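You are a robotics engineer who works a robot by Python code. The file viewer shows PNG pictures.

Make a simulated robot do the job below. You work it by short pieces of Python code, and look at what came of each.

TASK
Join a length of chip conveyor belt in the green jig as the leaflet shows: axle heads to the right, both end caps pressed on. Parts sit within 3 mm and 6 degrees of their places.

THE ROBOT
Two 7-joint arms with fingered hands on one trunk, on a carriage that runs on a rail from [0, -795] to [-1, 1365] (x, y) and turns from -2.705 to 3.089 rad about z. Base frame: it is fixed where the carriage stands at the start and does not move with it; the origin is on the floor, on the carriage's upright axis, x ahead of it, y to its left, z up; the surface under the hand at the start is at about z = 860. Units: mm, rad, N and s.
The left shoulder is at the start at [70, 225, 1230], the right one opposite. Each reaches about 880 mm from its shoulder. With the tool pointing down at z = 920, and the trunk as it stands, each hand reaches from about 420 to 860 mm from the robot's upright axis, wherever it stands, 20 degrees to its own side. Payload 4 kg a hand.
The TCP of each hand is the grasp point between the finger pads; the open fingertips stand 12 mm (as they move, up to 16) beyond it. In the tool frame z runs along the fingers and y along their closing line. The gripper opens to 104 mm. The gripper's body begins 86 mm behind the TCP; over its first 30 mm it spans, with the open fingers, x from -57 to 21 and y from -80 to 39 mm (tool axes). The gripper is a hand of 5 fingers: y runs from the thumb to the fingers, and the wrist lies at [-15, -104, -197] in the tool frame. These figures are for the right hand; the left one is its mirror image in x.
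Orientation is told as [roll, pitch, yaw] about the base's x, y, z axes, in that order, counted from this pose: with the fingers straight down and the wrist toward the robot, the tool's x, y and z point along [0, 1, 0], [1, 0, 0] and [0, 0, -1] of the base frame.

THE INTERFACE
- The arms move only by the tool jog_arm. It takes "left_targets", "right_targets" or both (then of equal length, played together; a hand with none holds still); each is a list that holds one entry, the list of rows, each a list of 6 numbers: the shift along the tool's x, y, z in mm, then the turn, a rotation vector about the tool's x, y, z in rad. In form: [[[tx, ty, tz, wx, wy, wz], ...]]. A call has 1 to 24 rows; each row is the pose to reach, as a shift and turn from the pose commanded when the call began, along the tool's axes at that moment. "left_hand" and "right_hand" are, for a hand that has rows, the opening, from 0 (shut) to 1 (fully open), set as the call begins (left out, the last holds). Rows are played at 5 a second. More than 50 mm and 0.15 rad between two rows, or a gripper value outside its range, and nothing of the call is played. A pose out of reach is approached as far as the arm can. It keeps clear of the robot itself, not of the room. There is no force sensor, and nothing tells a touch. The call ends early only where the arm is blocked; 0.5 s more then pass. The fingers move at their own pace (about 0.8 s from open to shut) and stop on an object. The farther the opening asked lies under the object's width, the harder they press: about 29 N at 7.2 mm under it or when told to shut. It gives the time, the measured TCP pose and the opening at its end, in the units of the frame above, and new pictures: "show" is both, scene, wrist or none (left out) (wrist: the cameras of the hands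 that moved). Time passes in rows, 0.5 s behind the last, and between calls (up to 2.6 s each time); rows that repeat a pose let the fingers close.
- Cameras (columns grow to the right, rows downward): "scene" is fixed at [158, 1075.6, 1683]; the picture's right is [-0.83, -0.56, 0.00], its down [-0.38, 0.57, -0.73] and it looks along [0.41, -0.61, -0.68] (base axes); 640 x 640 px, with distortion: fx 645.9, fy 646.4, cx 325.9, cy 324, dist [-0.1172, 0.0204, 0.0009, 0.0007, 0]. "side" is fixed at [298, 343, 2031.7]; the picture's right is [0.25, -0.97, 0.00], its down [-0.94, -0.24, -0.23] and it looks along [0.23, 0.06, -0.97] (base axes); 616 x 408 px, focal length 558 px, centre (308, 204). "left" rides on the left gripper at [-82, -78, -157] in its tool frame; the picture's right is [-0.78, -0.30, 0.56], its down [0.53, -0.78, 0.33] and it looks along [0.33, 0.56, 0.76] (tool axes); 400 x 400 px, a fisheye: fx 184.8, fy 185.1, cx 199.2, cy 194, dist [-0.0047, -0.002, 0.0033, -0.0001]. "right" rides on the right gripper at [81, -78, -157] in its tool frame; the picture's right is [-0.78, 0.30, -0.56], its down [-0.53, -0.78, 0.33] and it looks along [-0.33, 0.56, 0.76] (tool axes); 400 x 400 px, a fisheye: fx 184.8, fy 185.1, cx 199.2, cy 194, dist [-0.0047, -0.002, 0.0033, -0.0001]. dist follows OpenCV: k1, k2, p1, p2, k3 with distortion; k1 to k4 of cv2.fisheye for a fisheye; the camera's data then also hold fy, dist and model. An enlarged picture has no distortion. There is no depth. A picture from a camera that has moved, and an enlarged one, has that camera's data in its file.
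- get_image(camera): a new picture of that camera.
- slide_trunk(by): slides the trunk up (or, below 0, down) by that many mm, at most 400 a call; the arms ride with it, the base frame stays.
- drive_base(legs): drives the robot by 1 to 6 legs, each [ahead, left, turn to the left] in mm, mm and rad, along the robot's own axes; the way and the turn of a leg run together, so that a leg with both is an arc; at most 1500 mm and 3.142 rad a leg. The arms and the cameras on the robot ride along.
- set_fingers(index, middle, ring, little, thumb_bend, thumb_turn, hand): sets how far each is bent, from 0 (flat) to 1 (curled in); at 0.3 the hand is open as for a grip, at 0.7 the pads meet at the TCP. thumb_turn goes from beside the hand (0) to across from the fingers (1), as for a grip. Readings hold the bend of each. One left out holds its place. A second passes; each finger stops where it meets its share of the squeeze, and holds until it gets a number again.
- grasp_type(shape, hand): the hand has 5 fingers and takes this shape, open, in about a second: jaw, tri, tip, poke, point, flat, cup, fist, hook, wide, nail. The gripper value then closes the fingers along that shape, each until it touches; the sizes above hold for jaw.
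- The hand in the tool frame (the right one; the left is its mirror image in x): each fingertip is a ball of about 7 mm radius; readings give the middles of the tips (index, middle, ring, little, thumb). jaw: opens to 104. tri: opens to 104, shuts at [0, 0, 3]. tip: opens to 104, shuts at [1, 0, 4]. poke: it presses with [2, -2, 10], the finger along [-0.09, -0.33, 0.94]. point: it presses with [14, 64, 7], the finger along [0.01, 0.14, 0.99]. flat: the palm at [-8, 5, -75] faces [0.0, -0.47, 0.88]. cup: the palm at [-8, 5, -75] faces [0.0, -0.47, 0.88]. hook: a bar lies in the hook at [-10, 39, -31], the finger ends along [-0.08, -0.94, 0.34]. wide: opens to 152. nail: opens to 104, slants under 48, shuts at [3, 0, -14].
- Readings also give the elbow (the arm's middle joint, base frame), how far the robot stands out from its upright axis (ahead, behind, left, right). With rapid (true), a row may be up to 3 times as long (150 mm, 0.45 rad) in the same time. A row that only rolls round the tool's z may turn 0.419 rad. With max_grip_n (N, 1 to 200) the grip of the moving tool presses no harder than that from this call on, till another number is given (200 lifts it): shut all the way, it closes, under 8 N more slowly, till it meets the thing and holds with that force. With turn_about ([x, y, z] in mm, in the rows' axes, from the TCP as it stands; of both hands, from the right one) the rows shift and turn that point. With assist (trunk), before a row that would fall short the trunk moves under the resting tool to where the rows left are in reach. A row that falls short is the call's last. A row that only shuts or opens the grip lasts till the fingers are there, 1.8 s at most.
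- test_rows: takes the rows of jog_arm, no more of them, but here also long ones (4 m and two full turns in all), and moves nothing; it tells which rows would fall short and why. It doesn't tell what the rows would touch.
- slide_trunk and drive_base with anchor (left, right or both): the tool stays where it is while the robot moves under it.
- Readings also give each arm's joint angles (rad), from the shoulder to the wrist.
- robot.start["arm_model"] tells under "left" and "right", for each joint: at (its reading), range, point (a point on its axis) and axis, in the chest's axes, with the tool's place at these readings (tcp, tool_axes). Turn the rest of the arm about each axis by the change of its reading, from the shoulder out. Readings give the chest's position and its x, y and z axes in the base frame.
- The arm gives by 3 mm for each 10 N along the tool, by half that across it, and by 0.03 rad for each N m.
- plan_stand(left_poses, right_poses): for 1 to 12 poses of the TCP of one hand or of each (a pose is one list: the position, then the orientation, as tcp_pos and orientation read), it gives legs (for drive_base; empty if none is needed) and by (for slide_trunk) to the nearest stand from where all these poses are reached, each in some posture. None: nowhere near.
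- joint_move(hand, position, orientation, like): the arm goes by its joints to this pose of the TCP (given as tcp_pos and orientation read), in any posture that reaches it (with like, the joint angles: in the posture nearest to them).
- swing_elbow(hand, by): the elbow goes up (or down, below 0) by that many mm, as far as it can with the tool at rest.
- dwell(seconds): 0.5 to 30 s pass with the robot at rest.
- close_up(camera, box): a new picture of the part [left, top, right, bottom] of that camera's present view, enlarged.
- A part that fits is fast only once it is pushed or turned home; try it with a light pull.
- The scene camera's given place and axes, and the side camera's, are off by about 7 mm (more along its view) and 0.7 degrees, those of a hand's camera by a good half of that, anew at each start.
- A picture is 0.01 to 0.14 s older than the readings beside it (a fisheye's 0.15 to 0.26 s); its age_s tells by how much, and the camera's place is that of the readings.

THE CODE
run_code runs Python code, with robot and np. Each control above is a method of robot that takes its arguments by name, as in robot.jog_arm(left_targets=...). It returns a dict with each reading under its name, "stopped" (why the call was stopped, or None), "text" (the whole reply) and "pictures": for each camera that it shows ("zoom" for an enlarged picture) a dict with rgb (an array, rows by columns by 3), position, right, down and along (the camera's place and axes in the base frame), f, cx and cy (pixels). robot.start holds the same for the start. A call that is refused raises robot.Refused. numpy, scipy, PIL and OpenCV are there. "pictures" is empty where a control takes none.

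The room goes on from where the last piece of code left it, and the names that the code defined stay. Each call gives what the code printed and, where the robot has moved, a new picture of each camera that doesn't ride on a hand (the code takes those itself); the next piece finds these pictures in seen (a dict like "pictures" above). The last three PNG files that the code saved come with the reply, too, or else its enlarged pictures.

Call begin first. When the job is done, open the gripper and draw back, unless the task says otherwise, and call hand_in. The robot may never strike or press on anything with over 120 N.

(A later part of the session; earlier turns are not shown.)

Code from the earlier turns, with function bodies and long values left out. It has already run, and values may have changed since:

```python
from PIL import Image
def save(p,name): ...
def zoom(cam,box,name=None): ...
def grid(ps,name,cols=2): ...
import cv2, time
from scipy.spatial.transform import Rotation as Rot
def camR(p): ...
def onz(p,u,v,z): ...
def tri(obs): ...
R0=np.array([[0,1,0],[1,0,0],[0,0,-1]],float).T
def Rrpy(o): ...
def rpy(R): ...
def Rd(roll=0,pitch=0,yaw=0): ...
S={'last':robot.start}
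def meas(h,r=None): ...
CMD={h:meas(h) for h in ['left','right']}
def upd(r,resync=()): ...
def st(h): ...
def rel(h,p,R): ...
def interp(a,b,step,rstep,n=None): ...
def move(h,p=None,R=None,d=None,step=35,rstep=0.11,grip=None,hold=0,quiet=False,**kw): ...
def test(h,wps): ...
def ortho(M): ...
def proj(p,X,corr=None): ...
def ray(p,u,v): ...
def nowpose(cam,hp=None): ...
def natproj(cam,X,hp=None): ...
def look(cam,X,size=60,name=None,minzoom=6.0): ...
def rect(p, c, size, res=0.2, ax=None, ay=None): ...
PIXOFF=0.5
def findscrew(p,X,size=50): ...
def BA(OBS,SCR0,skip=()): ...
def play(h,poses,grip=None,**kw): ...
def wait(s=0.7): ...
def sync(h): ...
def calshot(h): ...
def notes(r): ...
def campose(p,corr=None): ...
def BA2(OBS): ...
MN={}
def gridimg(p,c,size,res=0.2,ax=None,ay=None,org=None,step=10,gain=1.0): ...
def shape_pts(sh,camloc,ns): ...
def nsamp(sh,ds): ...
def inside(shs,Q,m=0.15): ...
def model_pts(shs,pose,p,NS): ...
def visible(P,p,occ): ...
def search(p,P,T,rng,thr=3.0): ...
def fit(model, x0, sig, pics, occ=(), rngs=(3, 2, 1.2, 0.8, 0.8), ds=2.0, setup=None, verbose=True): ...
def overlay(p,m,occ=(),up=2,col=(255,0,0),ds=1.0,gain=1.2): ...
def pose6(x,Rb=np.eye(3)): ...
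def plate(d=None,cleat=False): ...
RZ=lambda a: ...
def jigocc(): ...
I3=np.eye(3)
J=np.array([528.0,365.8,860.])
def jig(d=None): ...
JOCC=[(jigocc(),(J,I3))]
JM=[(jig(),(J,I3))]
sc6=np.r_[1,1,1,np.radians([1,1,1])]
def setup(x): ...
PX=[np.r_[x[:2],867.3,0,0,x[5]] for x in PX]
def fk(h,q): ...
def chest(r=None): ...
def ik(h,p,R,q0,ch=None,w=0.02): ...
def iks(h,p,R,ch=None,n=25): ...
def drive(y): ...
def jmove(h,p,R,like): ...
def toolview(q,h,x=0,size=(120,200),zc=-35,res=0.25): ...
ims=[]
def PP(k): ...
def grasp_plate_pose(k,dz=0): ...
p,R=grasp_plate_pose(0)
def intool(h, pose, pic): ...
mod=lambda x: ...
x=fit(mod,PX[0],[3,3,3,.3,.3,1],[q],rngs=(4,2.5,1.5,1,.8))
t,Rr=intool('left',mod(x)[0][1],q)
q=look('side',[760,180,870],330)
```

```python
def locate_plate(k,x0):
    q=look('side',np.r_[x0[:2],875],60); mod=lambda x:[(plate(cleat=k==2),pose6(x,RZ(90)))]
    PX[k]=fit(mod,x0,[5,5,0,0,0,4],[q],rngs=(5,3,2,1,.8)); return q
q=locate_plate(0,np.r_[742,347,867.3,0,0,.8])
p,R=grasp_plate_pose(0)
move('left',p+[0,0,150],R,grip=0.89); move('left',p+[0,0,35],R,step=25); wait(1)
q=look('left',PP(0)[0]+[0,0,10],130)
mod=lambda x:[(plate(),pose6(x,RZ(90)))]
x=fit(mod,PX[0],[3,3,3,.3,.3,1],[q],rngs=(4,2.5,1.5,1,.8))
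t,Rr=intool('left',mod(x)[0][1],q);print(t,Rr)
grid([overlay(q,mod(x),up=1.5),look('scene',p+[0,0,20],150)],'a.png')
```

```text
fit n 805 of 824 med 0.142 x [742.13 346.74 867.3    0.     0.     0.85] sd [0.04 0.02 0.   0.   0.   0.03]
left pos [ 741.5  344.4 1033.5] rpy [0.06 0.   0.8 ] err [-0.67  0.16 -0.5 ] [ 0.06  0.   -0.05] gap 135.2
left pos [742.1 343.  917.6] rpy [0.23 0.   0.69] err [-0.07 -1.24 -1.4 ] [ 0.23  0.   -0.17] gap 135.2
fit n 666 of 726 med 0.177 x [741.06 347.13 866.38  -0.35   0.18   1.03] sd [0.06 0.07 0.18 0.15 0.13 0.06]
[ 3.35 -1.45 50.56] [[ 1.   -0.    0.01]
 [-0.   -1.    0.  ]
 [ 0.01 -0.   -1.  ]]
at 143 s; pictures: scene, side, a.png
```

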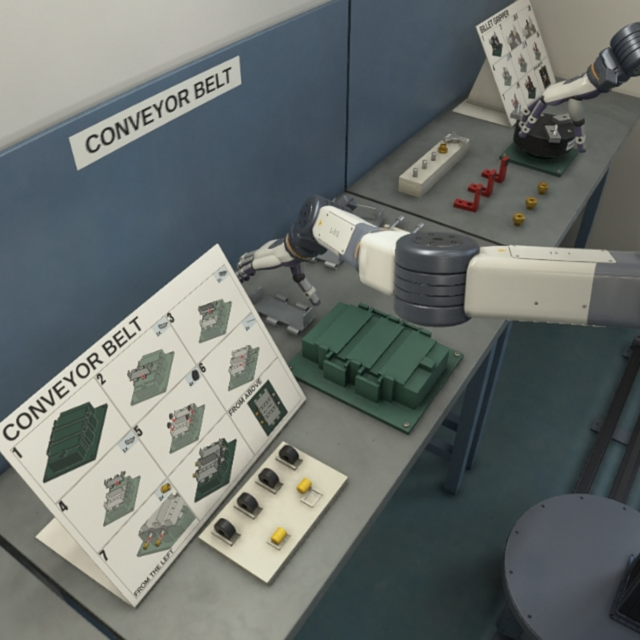

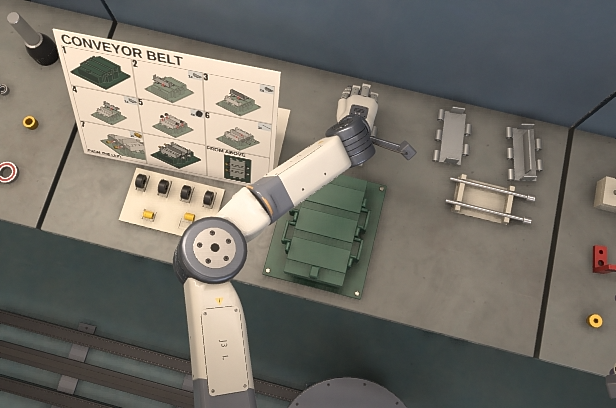

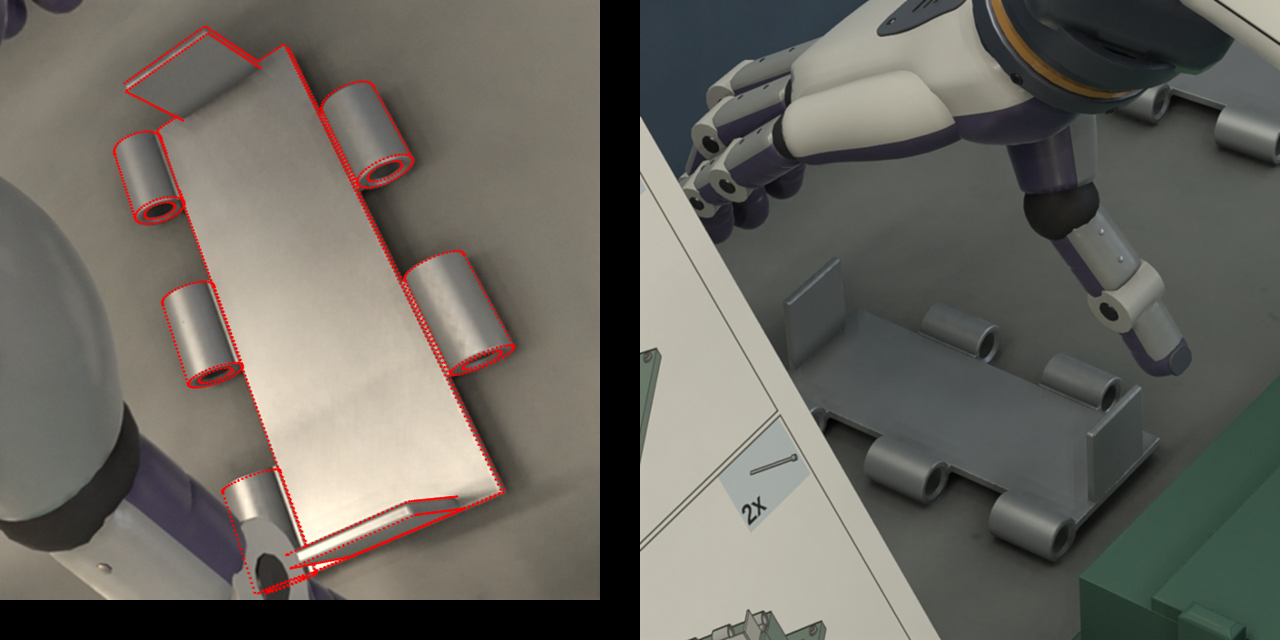

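```python
move('left',d=[-1.2,0.8,-33.5],step=8); wait(.5)
move('left',grip=0.72,hold=6,max_grip_n=16); print(S['last']['left_fingertips'])
move('left',d=[0,0,25],step=5); wait(1); print(S['last']['left_fingertips'])
def held(h,shs,pose0,extra=(),size=130,sig=(3,3,3,2,2,2),rngs=(4,2.5,1.5,1,.8),off=(0,0,10)):
    q=look(h,pose0[0]+np.array(off),size)
    mod=lambda x:[(shs,pose6(x,pose0[1]))]
    x=fit(mod,np.r_[pose0[0],0,0,0],sig,[q]+list(extra),rngs=rngs)
    po=mod(x)[0][1]; G=intool(h,po,q); return po,G,q
po,G,q=held('left',plate(),(PP(0)[0]+[0,0,25],PP(0)[1])); print(G)
grid([overlay(q,[(plate(),po)],up=1.5),overlay(look('scene',po[0],150),[(plate(),po)],up=1)],'a.png')
```

```text
left pos [740.8 343.9 886. ] rpy [0.11 0.   0.69] err [-0.17 -1.14  0.5 ] [ 0.11  0.   -0.17] gap 135.2
left pos [740.  343.5 887.7] rpy [0.11 0.11 0.69] err [-0.97 -1.54  2.2 ] [ 0.11  0.12 -0.17] gap 113.3
[[-6.1, 66.9, -1.1], [11.1, 64.6, 0.6], [26.1, 55.9, 1.1], [43.2, 55.1, -18.7], [-0.4, -66.1, -0.9]]
left pos [739.7 345.4 910.4] rpy [0.11 0.   0.69] err [-1.27  0.36 -0.1 ] [ 0.11  0.   -0.17] gap 112.2
[[-5.6, 66.9, -1.0], [10.6, 64.7, 2.1], [26.1, 55.9, 1.1], [43.2, 55.1, -18.7], [0.4, -64.5, -1.0]]
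fit n 490 of 692 med 0.226 x [741.45 348.74 887.94  -0.07   1.21   0.92] sd [0.11 0.12 0.28 0.22 0.18 0.07]
(array([ 3.53,  1.98, 22.36]), array([[ 1.  , -0.02,  0.  ],
       [-0.02, -1.  ,  0.02],
       [ 0.  , -0.02, -1.  ]]))
at 150 s; pictures: scene, side, a.png
```

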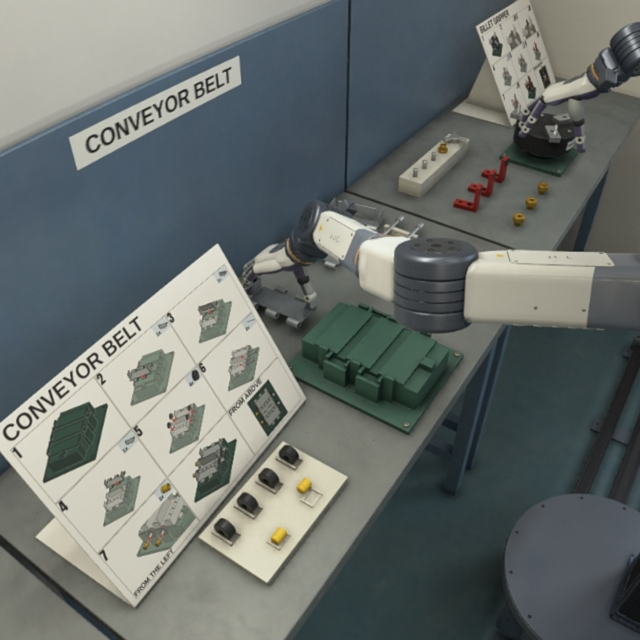

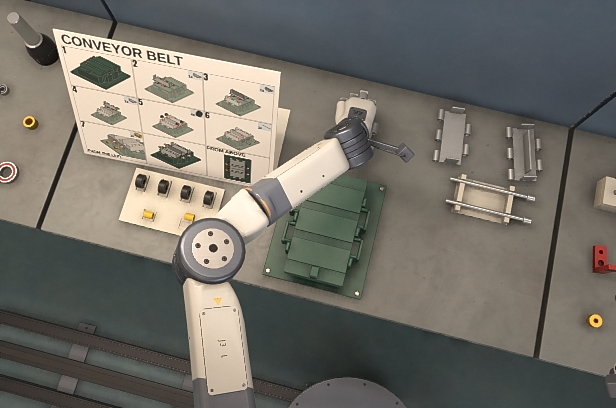

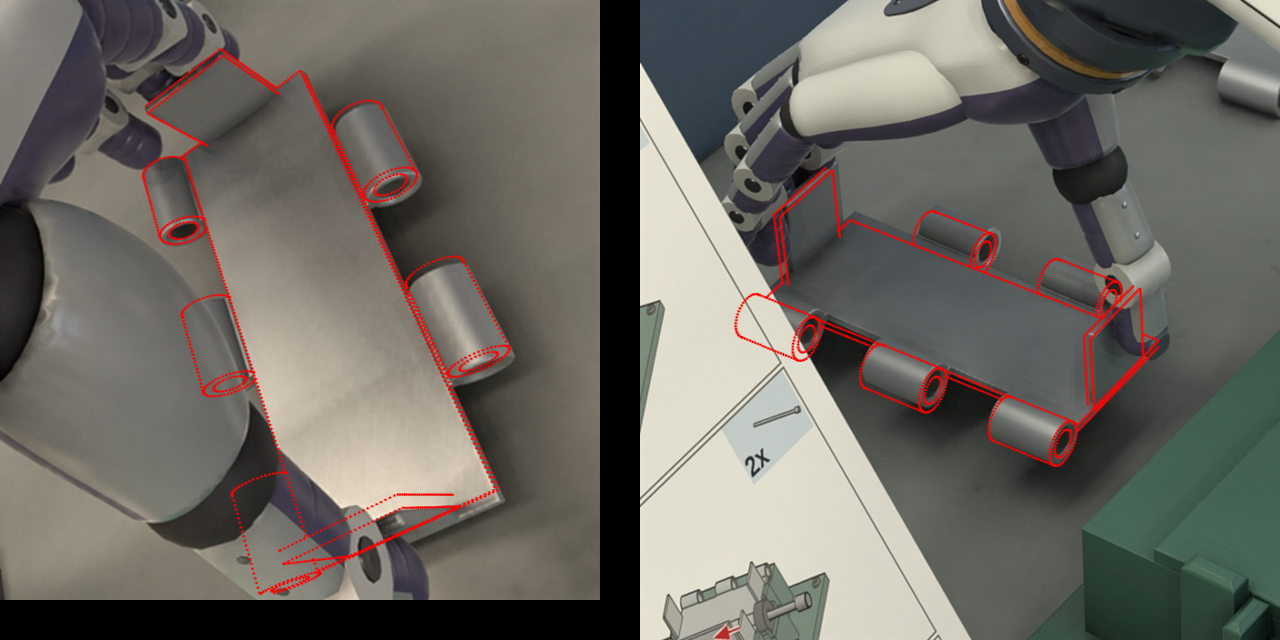

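```python
def score(m,pics,occ=()):
    tot=0;n=0
    for p in pics:
        for shs,po in m:
            P,T=model_pts(shs,po,p,[nsamp(s,2) for s in shs]);v=visible(P,p,list(m)+list(occ))
            if v.sum()<3: continue
            q,nn,w=search(p,P[v],T[v],1.0); sc=p['f']/((P[v]-campose(p)[0])@campose(p)[1][:,2])
            e=np.abs(((proj(p,P[v])-q)*nn).sum(1))/sc; tot+=(w*sc*np.exp(-(e/0.4)**2)).sum();n+=v.sum()
    return tot/max(n,1)
def multifit(shs,pose0,pics,starts,sig=(3,3,3,5,5,3),adjs=(),occ=(),rngs=(3,2,1.2,.8,.6),asig=(1,1,1,.1,.1,.1)):
    best=None
    mod=lambda x:[(shs,pose6(x,pose0[1]))]
    def setup(x):
        for i,g in enumerate(adjs):
            for p in g: p['adj']=x[6+6*i:12+6*i]*sc6
    for s0 in starts:
        x0=np.r_[np.r_[pose0[0],0,0,0]+np.array(s0,float),np.zeros(6*len(adjs))]
        x=fit(mod,x0,np.r_[sig,np.tile(asig,len(adjs))],pics,occ=occ,rngs=rngs,setup=setup,verbose=False,ds=2.5); s=score(mod(x),pics,occ)
        print('  start',s0,'score',round(s,3),x[:6])
        if best is None or s>best[0]: best=(s,x)
    setup(best[1]); return mod(best[1])[0][1],best[0]
qs=look('scene',po[0],150)
po2,s=multifit(plate(),po,[q,qs],[(0,0,0,0,0,0),(0,-2,1,-6,-1,0),(0,-3,1,-11,-1,0)],adjs=[[q]])
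G=intool('left',po2,q);print(G)
grid([overlay(q,[(plate(),po2)],up=1.5),overlay(qs,[(plate(),po2)],up=1)],'a.png')
```

```text
start (0, 0, 0, 0, 0, 0) score 0.394 [741.37 347.35 889.04   0.12  -1.27  -0.61]
  start (0, -2, 1, -6, -1, 0) score 0.374 [741.47 347.23 889.01  -0.12  -1.31  -0.56]
  start (0, -3, 1, -11, -1, 0) score 0.247 [740.82 346.53 889.73  -6.69  -0.23   0.  ]
(array([ 3.68,  1.5 , 22.89]), array([[ 1.  , -0.01,  0.  ],
       [-0.01, -1.  , -0.  ],
       [ 0.  ,  0.  , -1.  ]]))
at 150 s; pictures: a.png
```

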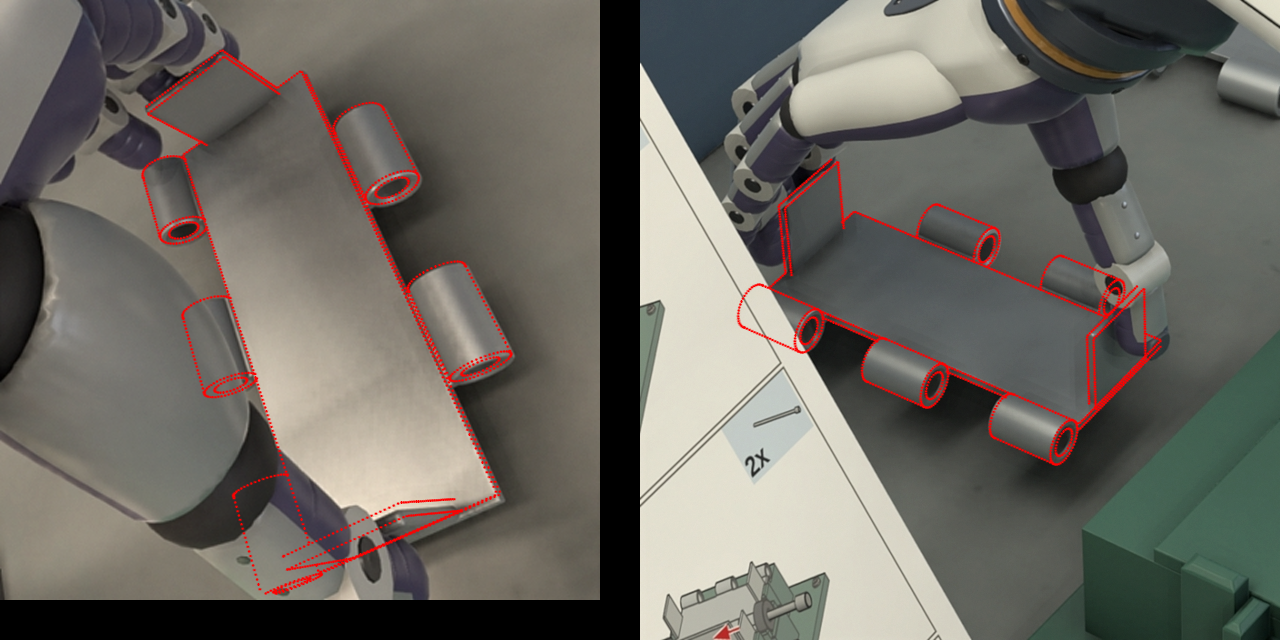

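```python
wait(5)
q2=look('left',po2[0]+[0,0,10],130);qs2=look('scene',po2[0],150)
po3,s=multifit(plate(),po2,[q2,qs2],[(0,0,0,0,0,0),(-1,0,-1,0,-1.5,0)],adjs=[[q2]])
G=intool('left',po3,q2);print(G,S['last']['left_fingertips'])
grid([cv2.resize(q2['rgb'],(800,800),interpolation=cv2.INTER_CUBIC),overlay(q2,[(plate(),po3)],up=2),qs2,overlay(qs2,[(plate(),po3)],up=1)],'a.png')
```

```text
start (0, 0, 0, 0, 0, 0) score 0.374 [738.26 347.47 889.22  -0.27   1.19  -0.11]
  start (-1, 0, -1, 0, -1.5, 0) score 0.385 [738.6  347.08 888.53   0.25   1.1   -0.13]
(array([ 3.31, -0.3 , 22.42]), array([[ 1.  , -0.  , -0.  ],
       [-0.  , -1.  ,  0.02],
       [-0.  , -0.02, -1.  ]])) [[-7.3, 64.7, -0.5], [10.5, 63.2, 1.6], [26.1, 55.9, 1.1], [43.2, 55.1, -18.7], [-0.9, -67.2, -2.3]]
at 155 s; pictures: scene, side, a.png
```

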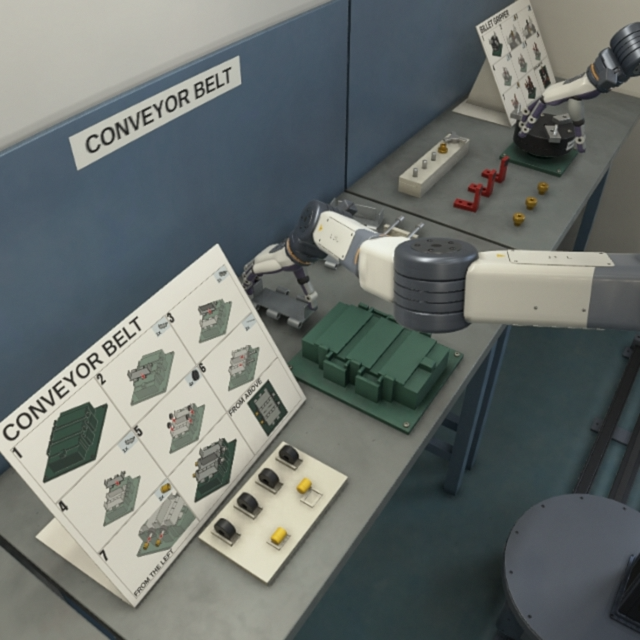

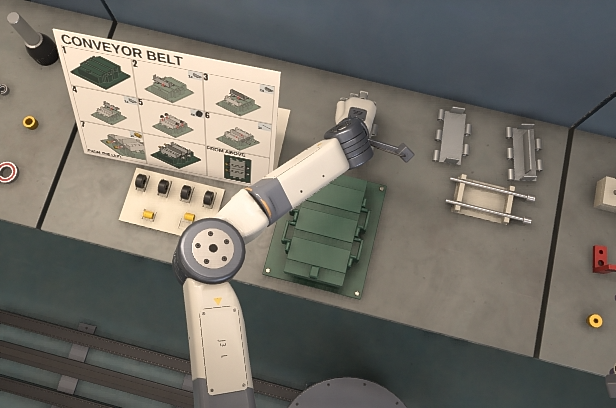

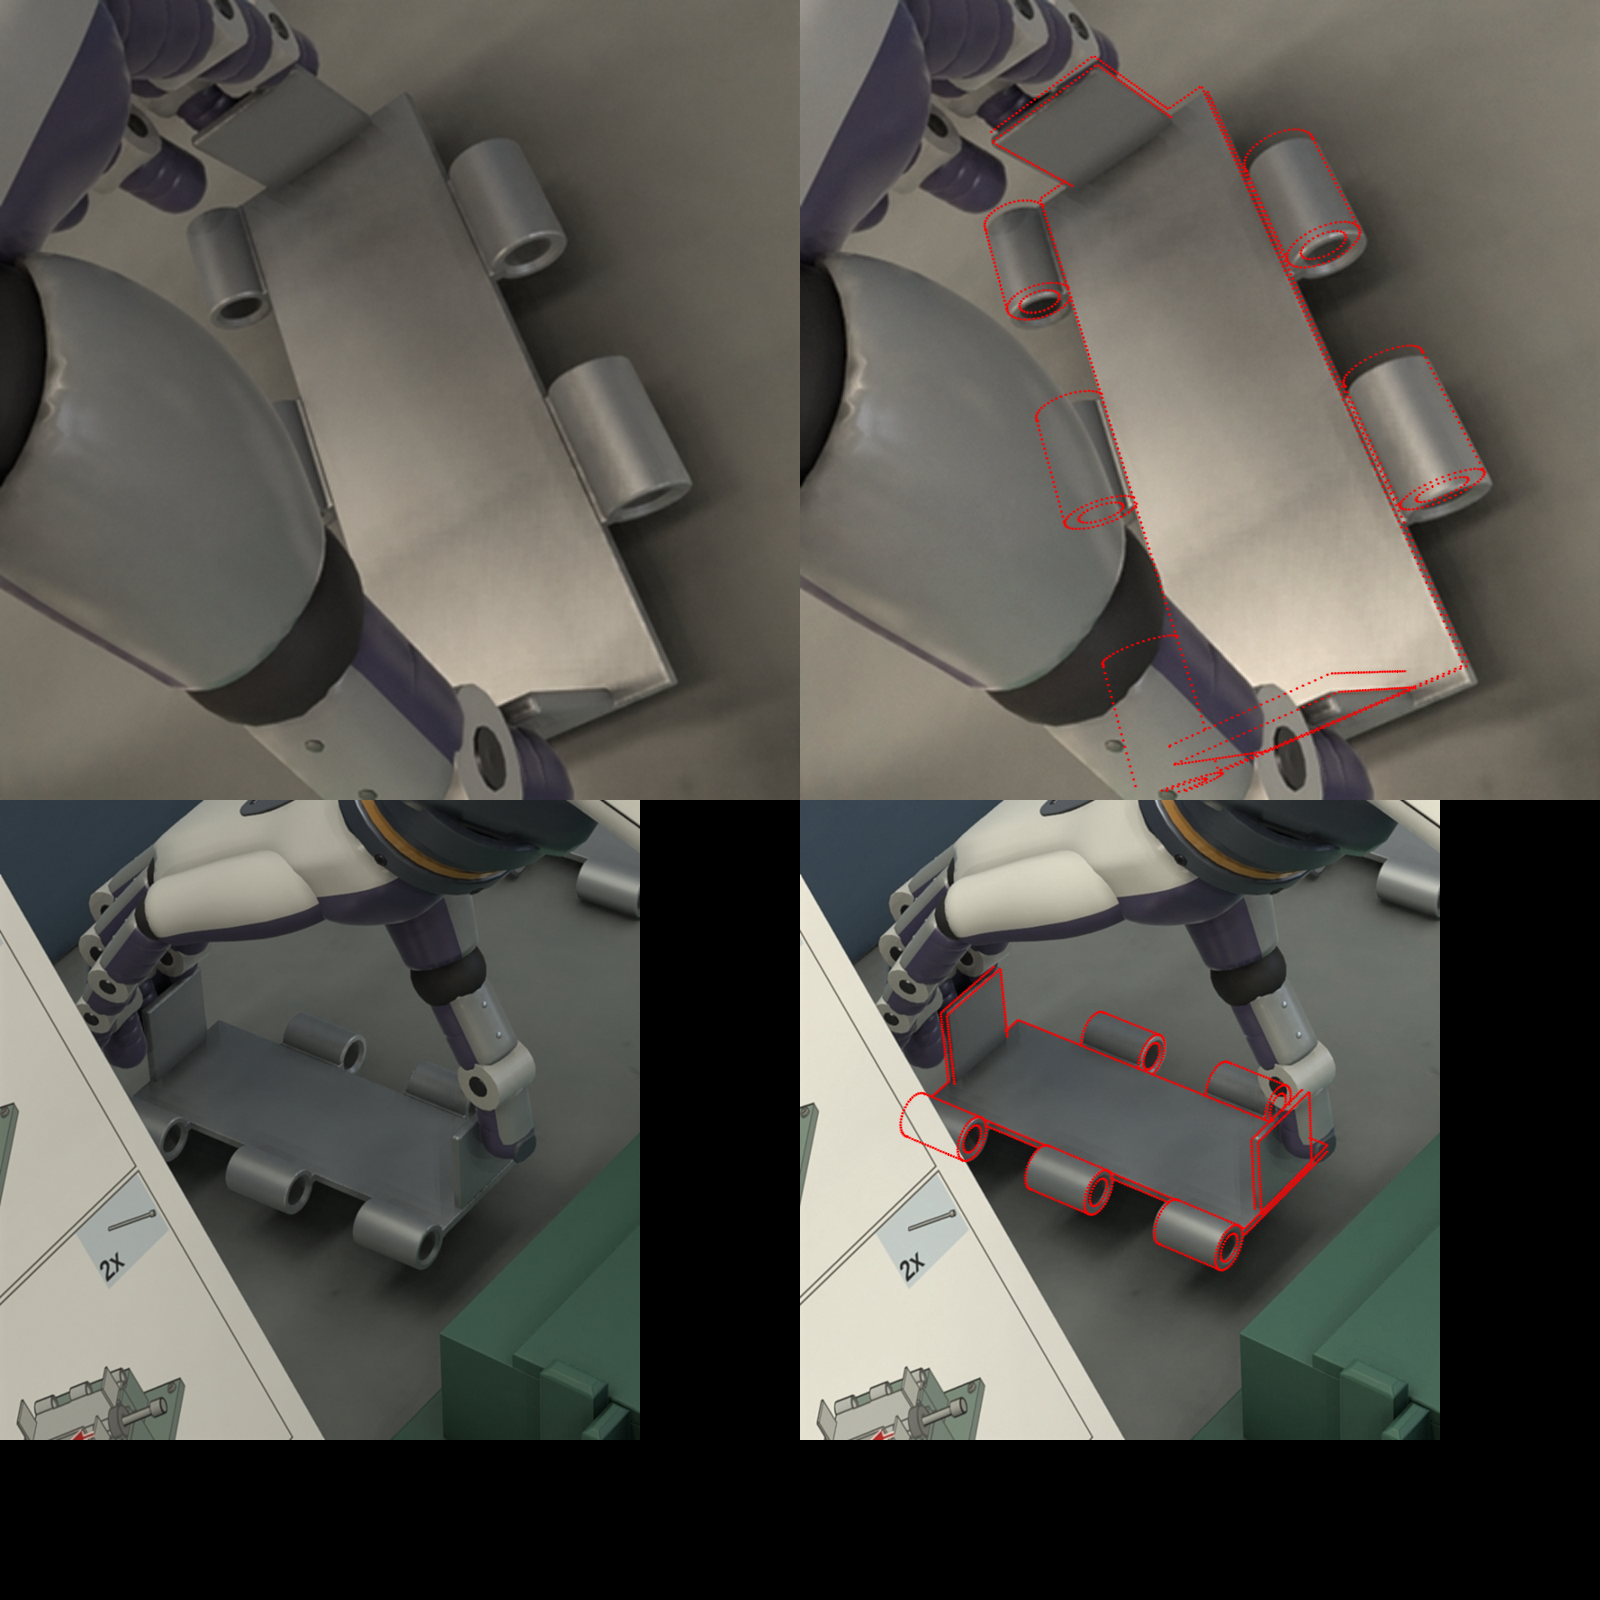

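```python
def gradimg(p):
    if '_gx' not in p:
        g=cv2.GaussianBlur(np.asarray(p['rgb']).astype(np.float32).mean(2),(0,0),1.0)
        p['_gx']=cv2.Sobel(g,cv2.CV_32F,1,0,ksize=3)/8;p['_gy']=cv2.Sobel(g,cv2.CV_32F,0,1,ksize=3)/8
    return p['_gx'],p['_gy']
def coarse(shs,pose,pics,rng=(4,4,4),step=0.7,occ=(),rots=[(0,0,0)]):
    best=(-1,None)
    gs=[np.arange(-r,r+1e-6,step) if r>0 else np.zeros(1) for r in rng];D=np.stack(np.meshgrid(*gs,indexing='ij'),-1).reshape(-1,3)
    for rv in rots:
        po=(pose[0],Rot.from_rotvec(np.radians(rv)).as_matrix()@pose[1]);tot=np.zeros(len(D));n=0
        for p in pics:
            P,T=model_pts(shs,po,p,[nsamp(s,2.5) for s in shs]);v=visible(P,p,[(shs,po)]+list(occ));P=P[v];T=T[v]
            if len(P)<3: continue
            uv=proj(p,P);tt=proj(p,P+T*.5)-uv;tt/=np.linalg.norm(tt,axis=1)[:,None]+1e-9
            q=(proj(p,P[None]+D[:,None])-PIXOFF).astype(np.float32);gx,gy=gradimg(p)
            a=cv2.remap(gx,q[...,0],q[...,1],cv2.INTER_LINEAR);b=cv2.remap(gy,q[...,0],q[...,1],cv2.INTER_LINEAR)
            gn=np.abs(-a*tt[:,1]+b*tt[:,0]);gt=np.abs(a*tt[:,0]+b*tt[:,1]);g=np.maximum(gn-1.5*gt,0)
            tot+=(g/(g+3)).sum(1);n+=len(P)
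        i=tot.argmax()
        if tot[i]/n>best[0]: best=(tot[i]/n,(pose[0]+D[i],po[1]))
    return best[1],best[0]
def track(h,shs,pose0,others=(),size=130,off=(0,0,10),rng=(4,4,4),rots=[(0,0,0)],sig=(3,3,3,2,2,2),occ=()):
    q=look(h,pose0[0]+np.array(off),size)
    po,s=coarse(shs,pose0,[q],rng,rots=rots,occ=occ)
    mod=lambda x:[(shs,pose6(x,po[1]))]
    x=fit(mod,np.r_[po[0],0,0,0],sig,[q],rngs=(1.2,.8,.6),verbose=False,occ=occ)
    po=mod(x)[0][1];G=intool(h,po,q);return po,G,q
def showG(G,Gref): print('G',G[0],'rot',np.degrees(Rot.from_matrix(G[1]@Gref.T).as_rotvec()))
GP=R0.T@RZ(90)
for i in range(4):
    wait(3);po,G,q=track('left',plate(),po3);showG(G,GP);print(S['last']['left_fingertips'])
grid([overlay(q,[(plate(),po)],up=2)],'a.png',1)
```

```text
G [ 2.77 -2.   20.79] rot [ 0.93  0.1  -0.43]
[[-6.1, 66.0, 0.3], [11.6, 64.0, 1.8], [26.1, 55.9, 1.1], [43.2, 55.1, -18.7], [-1.5, -67.0, -2.2]]
G [ 3.05 -1.72 21.27] rot [ 0.69  0.41 -0.38]
[[-7.2, 64.8, 0.1], [11.6, 64.0, 1.8], [26.1, 55.9, 1.1], [43.2, 55.1, -18.7], [0.4, -66.1, -2.5]]
G [ 2.82 -1.91 21.17] rot [ 1.29  0.13 -0.38]
[[-6.0, 64.7, -0.8], [11.6, 64.0, 1.8], [26.1, 55.9, 1.1], [43.2, 55.1, -18.7], [-0.7, -65.3, -2.4]]
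G [ 3.15 -1.42 21.49] rot [0.93 0.28 0.14]
[[-6.0, 64.7, -0.8], [10.0, 63.7, 2.0], [26.1, 55.9, 1.1], [43.2, 55.1, -18.7], [0.6, -66.0, -2.3]]
at 167 s; pictures: scene, side, a.png
```

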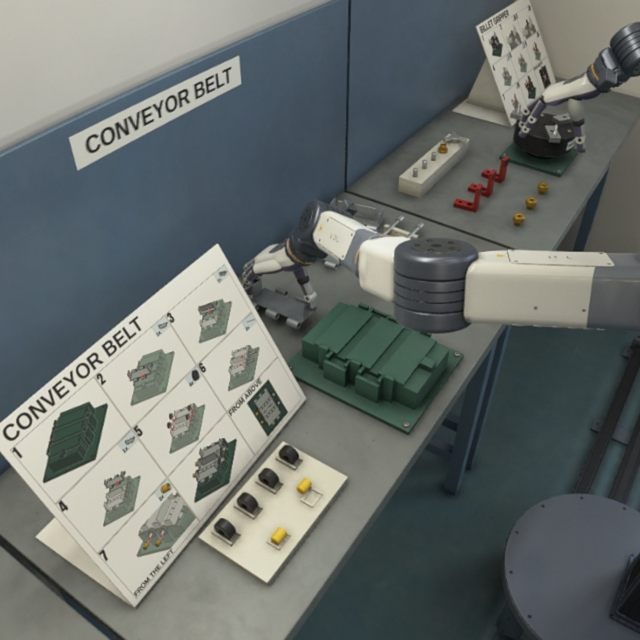

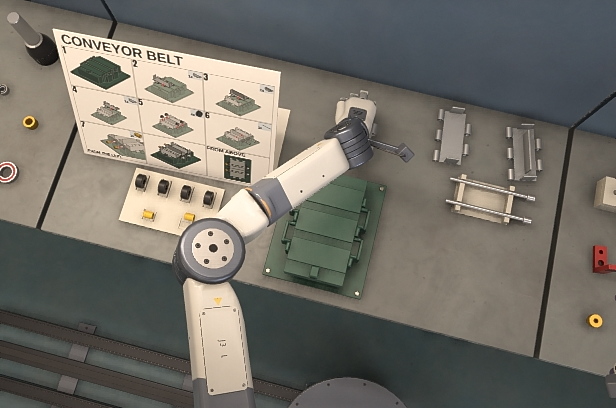

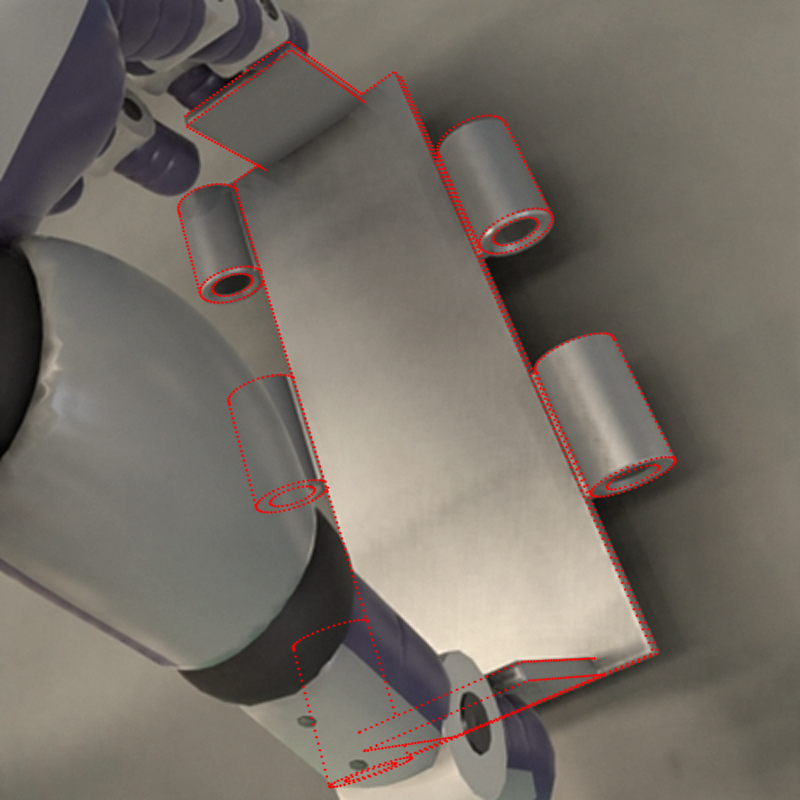

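```python
def hand_for(G,pose):
    R=pose[1]@G[1].T; return pose[0]-R@G[0],R
def obj_at(G,hp): return hp[0]+hp[1]@G[0],hp[1]@G[1]
BED=[(J+[k*63,0,59.3],I3) for k in(-1,0,1)]
move('left',d=[0,0,110],step=20)
p,R=hand_for(G,(BED[0][0]+[0,0,70],I3))
move('left',p,R,step=25,rstep=0.08)
move('left',d=[0,0,-48],step=10)
move('right',[470,170,1020],Rd(0,0,30)); wait(1)
def register(pics,occ=(),sig=(1.2,1.2,1.2,.15,.15,.15),verbose=True):
    # camera pose of these pictures (one instant, one camera) from the jig's edges
    def setup(x):
        for p in pics: p['adj']=x*sc6
    x=fit(lambda x:JM,np.zeros(6),sig,pics,occ=JOCC+list(occ),setup=setup,ds=3,rngs=(3,2,1.2,.7,.6),verbose=verbose); return x
po=obj_at(G,meas('left'))
views={c:look(c,po[0]+[0,0,-5],150) for c in ['left','right','side','scene']}
grid([overlay(v,[(plate(),po)]+JM,occ=JOCC,up=1.5 if c in MN else 1) for c,v in views.items()],'a.png')
```

```text
left pos [ 740.5  344.4 1021. ] rpy [0.11 0.   0.69] err [-0.47 -0.64  0.5 ] [ 0.11  0.   -0.17] gap 113.5
left pos [ 464.3  363.9 1011.8] rpy [ -0.52  -1.09 -90.01] err [ 2.34 -0.82  0.97] [-0.16  0.24 -0.16] gap 112.7
left pos [461.6 365.3 963.4] rpy [ -0.23  -0.86 -89.9 ] err [-0.36  0.58  0.57] [ 0.07 -0.05 -0.04] gap 114.6
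right pos [ 469.8  168.  1019.6] rpy [-0.06  0.17 30.19] err [-0.2 -2.  -0.4] [-0.14  0.12  0.19] gap 103.6
at 178 s; pictures: scene, side, a.png
```

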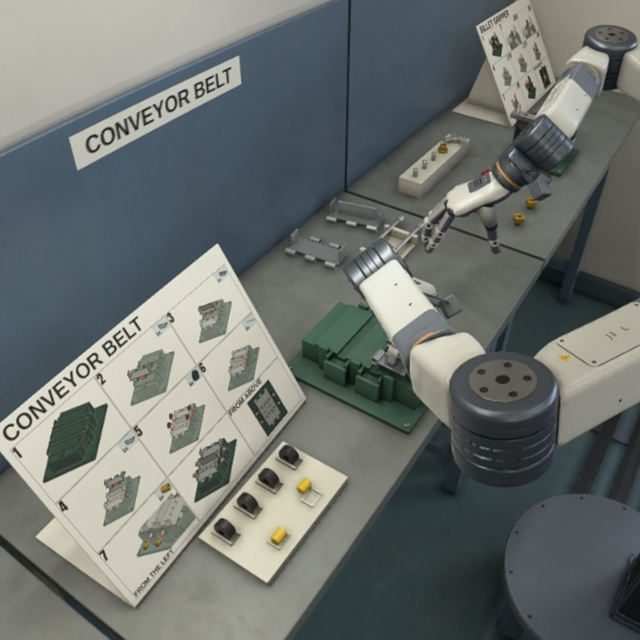

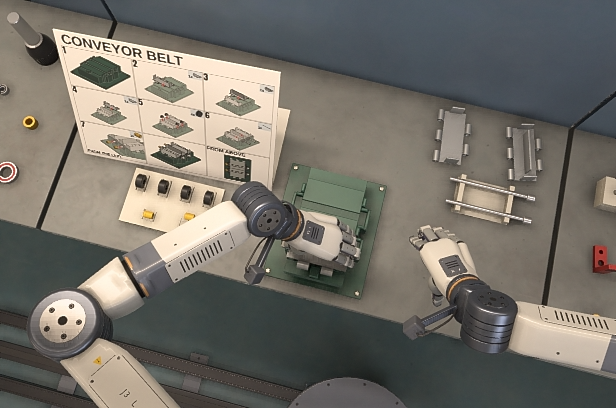

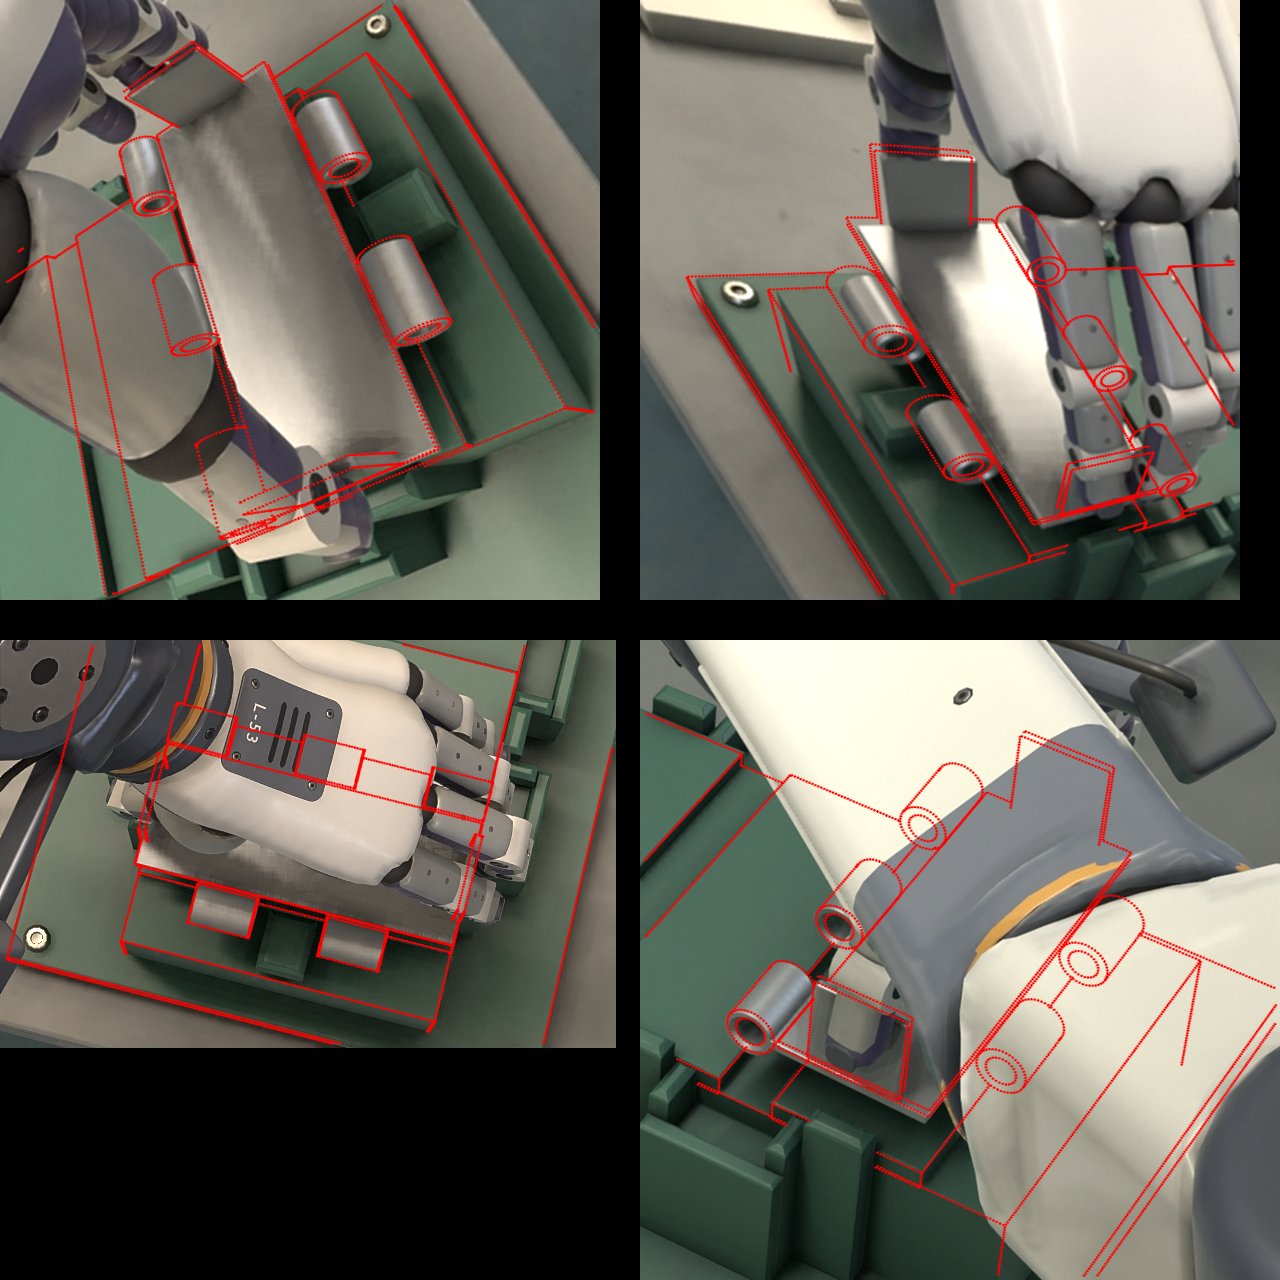

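```python
def capsules(r=None):
    r=r or S['last'];out=[]
    c,Rc=chest(r)
    for h in ['left','right']:
        p,R=meas(h,r);m=1 if h=='left' else -1;T=lambda v:p+R@np.array(v,float);tips=np.array(r[h+'_fingertips'])
        th=tips[4];mcp=np.array([0,-41+(th[1]+66)*0.38,-55]);ip=(mcp+th)/2+[0,-9,0]
        out+=[(T([0,-33,-88]),T(mcp),19),(T(mcp),T(ip),13),(T(ip),T(th),10.5)]
        for i,x in enumerate([-10,10,28,45]):
            a=np.array([m*x,32,-85.]);b=tips[i];d=b-a;L=np.linalg.norm(d);n=np.array([0,d[2],-d[1]])/L
            bow=np.sqrt(max(0,[98,100,96,78][i]**2-L**2))/2*0.8+3;k1=a+d*.45+n*bow;k2=a+d*.77+n*bow*.7
            out+=[(T(a),T(k1),10),(T(k1),T(k2),9.5),(T(k2),T(b),8.5)]
        for x in(-6,15,38): out.append((T([m*(x*.6+6),-45,-125]),T([m*x,27,-88]),18))
        w=T([m*15,-104,-197]);el=np.array(r[h+'_elbow'])
        out+=[(T([m*15,-55,-135]),w,40),(w,w+1e-3,62),(w,el,50),(el,el+1e-3,80),(el,c+Rc@[70,m*225,0],60)]
    return out
def capvis(P,o,caps):
    v=np.ones(len(P),bool);d1=o-P;a=(d1*d1).sum(1)
    for A,B,rad in caps:
        d2=B-A;e=d2@d2;r=P-A;f=r@d2;c=(d1*r).sum(1);b=d1@d2;den=a*e-b*b+1e-9
        s=np.clip((b*f-c*e)/den,0,1);t=np.clip((b*s+f)/e,0,1);s=np.clip((b*t-c)/a,0,1)
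        v&=np.linalg.norm(P+d1*s[:,None]-A-d2*t[:,None],axis=1)>rad
    return v
_vis0=visible
def visible(P,p,occ):
    v=np.ones(len(P),bool)
    if 'caps' in p: v=capvis(P,campose(p)[0],p['caps'])
    i=np.where(v)[0]
    if len(i): v[i]=_vis0(P[i],p,occ)
    return v
_look0=look
def look(cam,X,size=60,name=None,minzoom=6.0):
    p=_look0(cam,X,size,name,minzoom);p['caps']=capsules();campose(p);return p
PLACED=[]
def measure(shs,pose0,cams,size=140,off=(0,0,0),rng=(3,3,3),sig=(3,3,3,2,2,2),rots=[(0,0,0)],regat=None,show='a.png',up=1.5,extra=[]):
    V={};obj=[(shs,pose0)]
    for c in cams:
        V[c]=look(c,pose0[0]+np.array(off),size)
        if c in MN:
            ex=[look(c,X,170) for X in (regat if regat is not None else [J+[-55,0,40],J+[55,0,40]])]
            a=register([V[c]]+ex,occ=obj+PLACED,verbose=False);print(' ',c,'adj',a)
    occ=JM+JOCC+PLACED+extra;pics=list(V.values())
    po,s=coarse(shs,pose0,pics,rng,occ=occ,rots=rots)
    mod=lambda x:[(shs,pose6(x,po[1]))]
    x=fit(mod,np.r_[po[0],0,0,0],sig,pics,rngs=(1.5,1,.7,.6),occ=occ,verbose=False);po=mod(x)[0][1]
    print('  pose rel J',po[0]-J,'rot',np.degrees(Rot.from_matrix(po[1]).as_rotvec()),'score',[round(score([(shs,po)],[p],occ),2) for p in pics])
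    if show:
        ims=[]
        for c,v in V.items():
            u=up if c in MN else 1;ims.append(overlay(v,[(shs,po)],occ=occ,up=u))
        grid(ims,show,2)
    return po,V
po,V=measure(plate(),po,['left','right','side','scene'])
```

```text
left adj [-0.42 -0.38 -0.75  0.14 -0.22 -0.06]
  right adj [ 0.94  1.48 -3.66  0.24  0.07 -0.02]
  pose rel J [-62.56   0.42  79.19] rot [ 0.29 -2.38 -0.3 ] score [np.float64(0.5), np.float64(0.18), np.float64(0.47), np.float64(0.55)]
at 178 s; pictures: a.png
```

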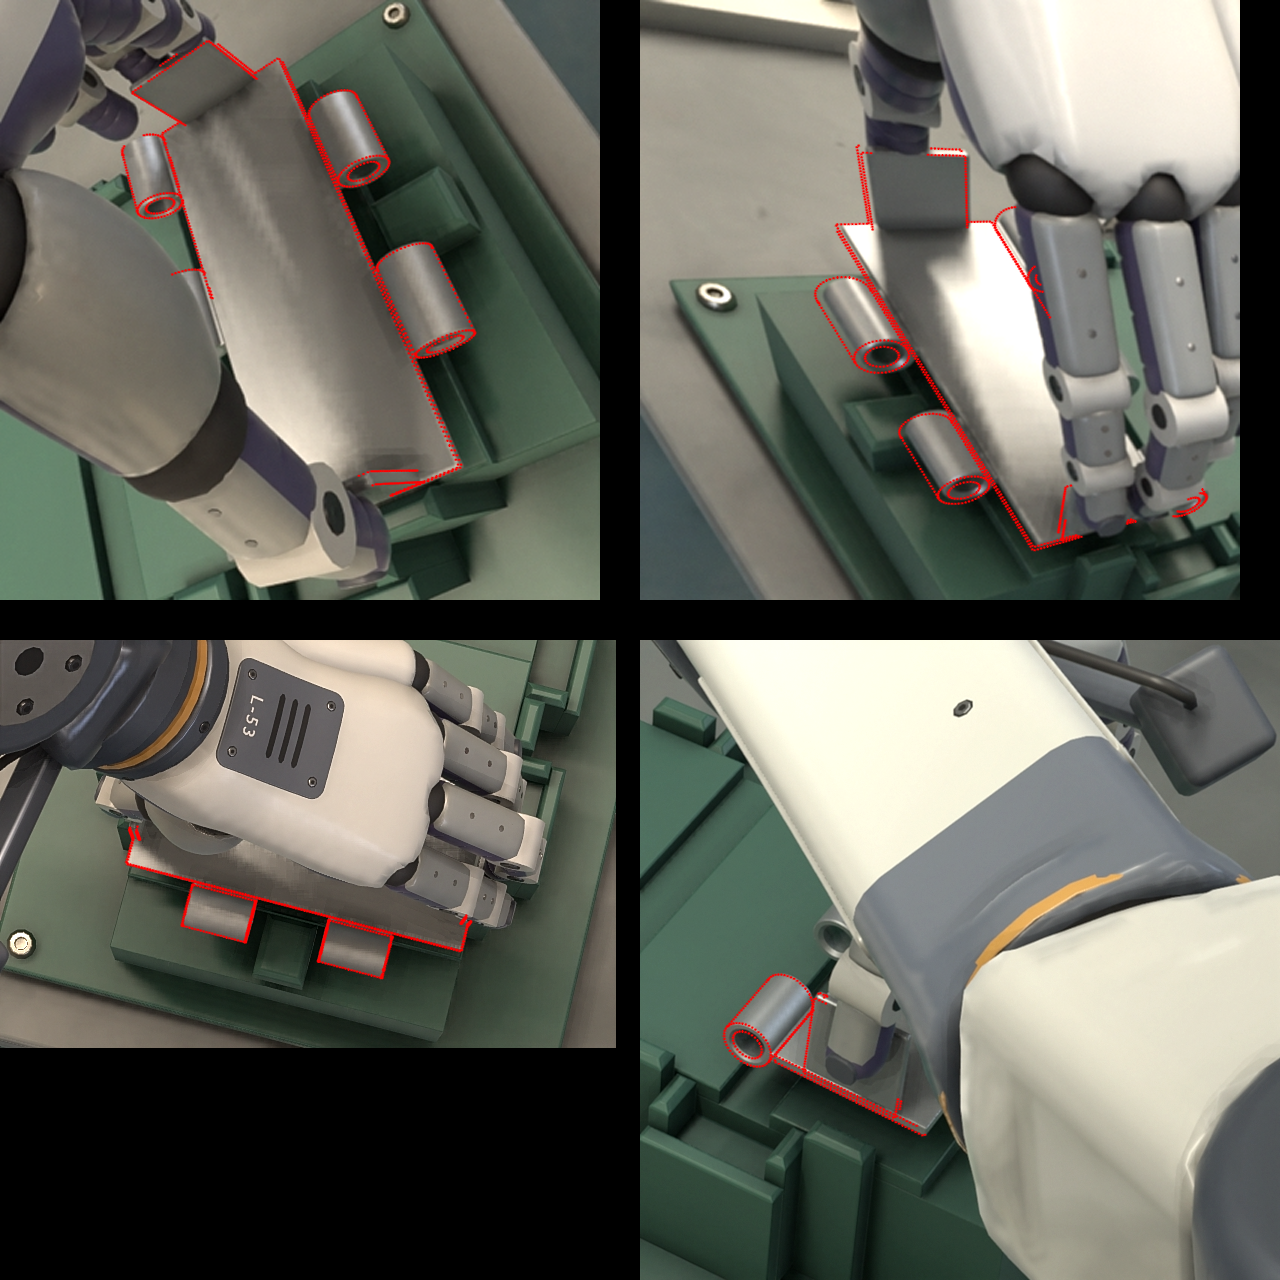

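```python
def register(pics,occ=(),sig=(1.5,1.5,1.5,.15,.15,.15),verbose=True):
    for p in pics: p['adj']=np.zeros(6)
    po,s=coarse(jig(),(J,I3),pics,(3.2,3.2,3.2),step=0.8,occ=JOCC+list(occ))
    def setup(x):
        for p in pics: p['adj']=x*sc6
    x=fit(lambda x:JM,np.r_[J-po[0],0,0,0],sig,pics,occ=JOCC+list(occ),setup=setup,ds=3,rngs=(1.5,1,.7,.6),verbose=verbose)
    return np.r_[x,score(JM,pics,JOCC+list(occ))]
po,V=measure(plate(),po,['left','right','side','scene'],show=None)
grid([overlay(V[c],[(plate(),po)]+JM,occ=JOCC,up=2) for c in ['left','right']],'a.png')
```

```text
left adj [ 0.16  1.11 -0.41  0.   -0.11 -0.24  0.46]
  right adj [-1.43  1.63 -0.27 -0.09  0.09  0.05  0.48]
  pose rel J [-62.72   1.    79.6 ] rot [ 0.42 -2.67 -0.07] score [np.float64(0.5), np.float64(0.36), np.float64(0.48), np.float64(0.56)]
at 178 s; pictures: a.png
```

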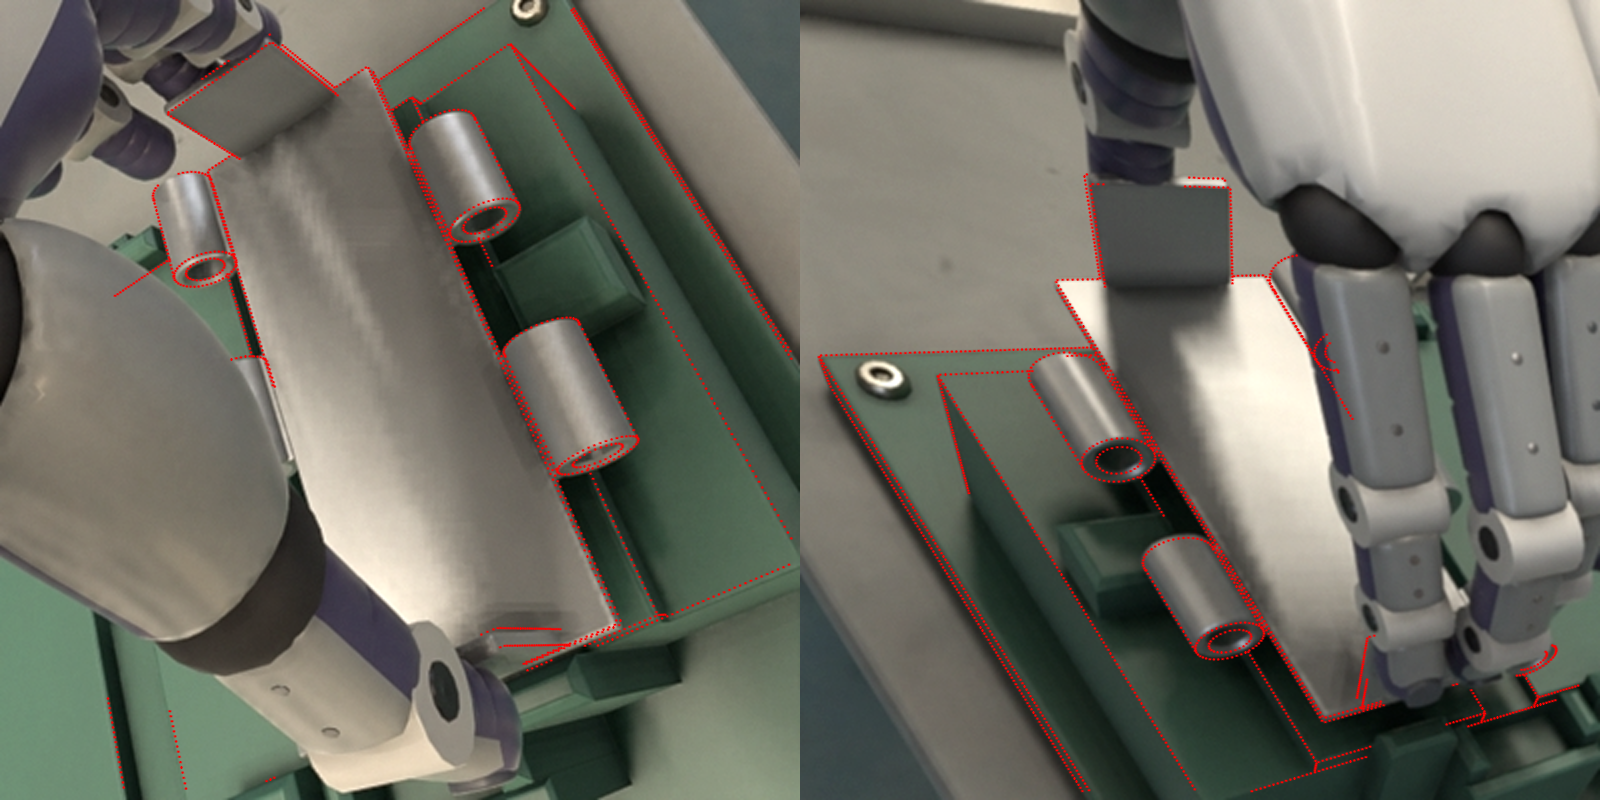

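```python
def correct(h,po,target,step=4,gain=1.0,**kw):
    dR=Rot.from_rotvec(Rot.from_matrix(target[1]@po[1].T).as_rotvec()*gain).as_matrix()
    p,R=CMD[h]; return move(h,target[0]+dR@(p-po[0]),dR@R,step=step,rstep=0.02,**kw)
tg=(BED[0][0]+[0,0,8],I3)
correct('left',po,tg);wait(1)
po,V=measure(plate(),tg,['left','right','side','scene'],rng=(2.1,2.1,2.1))
```

```text
left pos [461.2 363.9 950.6] rpy [ -2.86  -1.2  -89.95] err [-1.56  0.01 -0.07] [ 0.14 -0.08 -0.22] gap 113.0
  left adj [-0.51 -1.84  0.58  0.14 -0.14 -0.13  0.53]
  right adj [-1.65  1.29 -0.36 -0.05  0.08  0.07  0.5 ]
  pose rel J [-62.96   0.55  67.68] rot [ 0.45 -0.64 -0.25] score [np.float64(0.48), np.float64(0.32), np.float64(0.46), np.float64(0.57)]
at 181 s; pictures: scene, side, a.png
```

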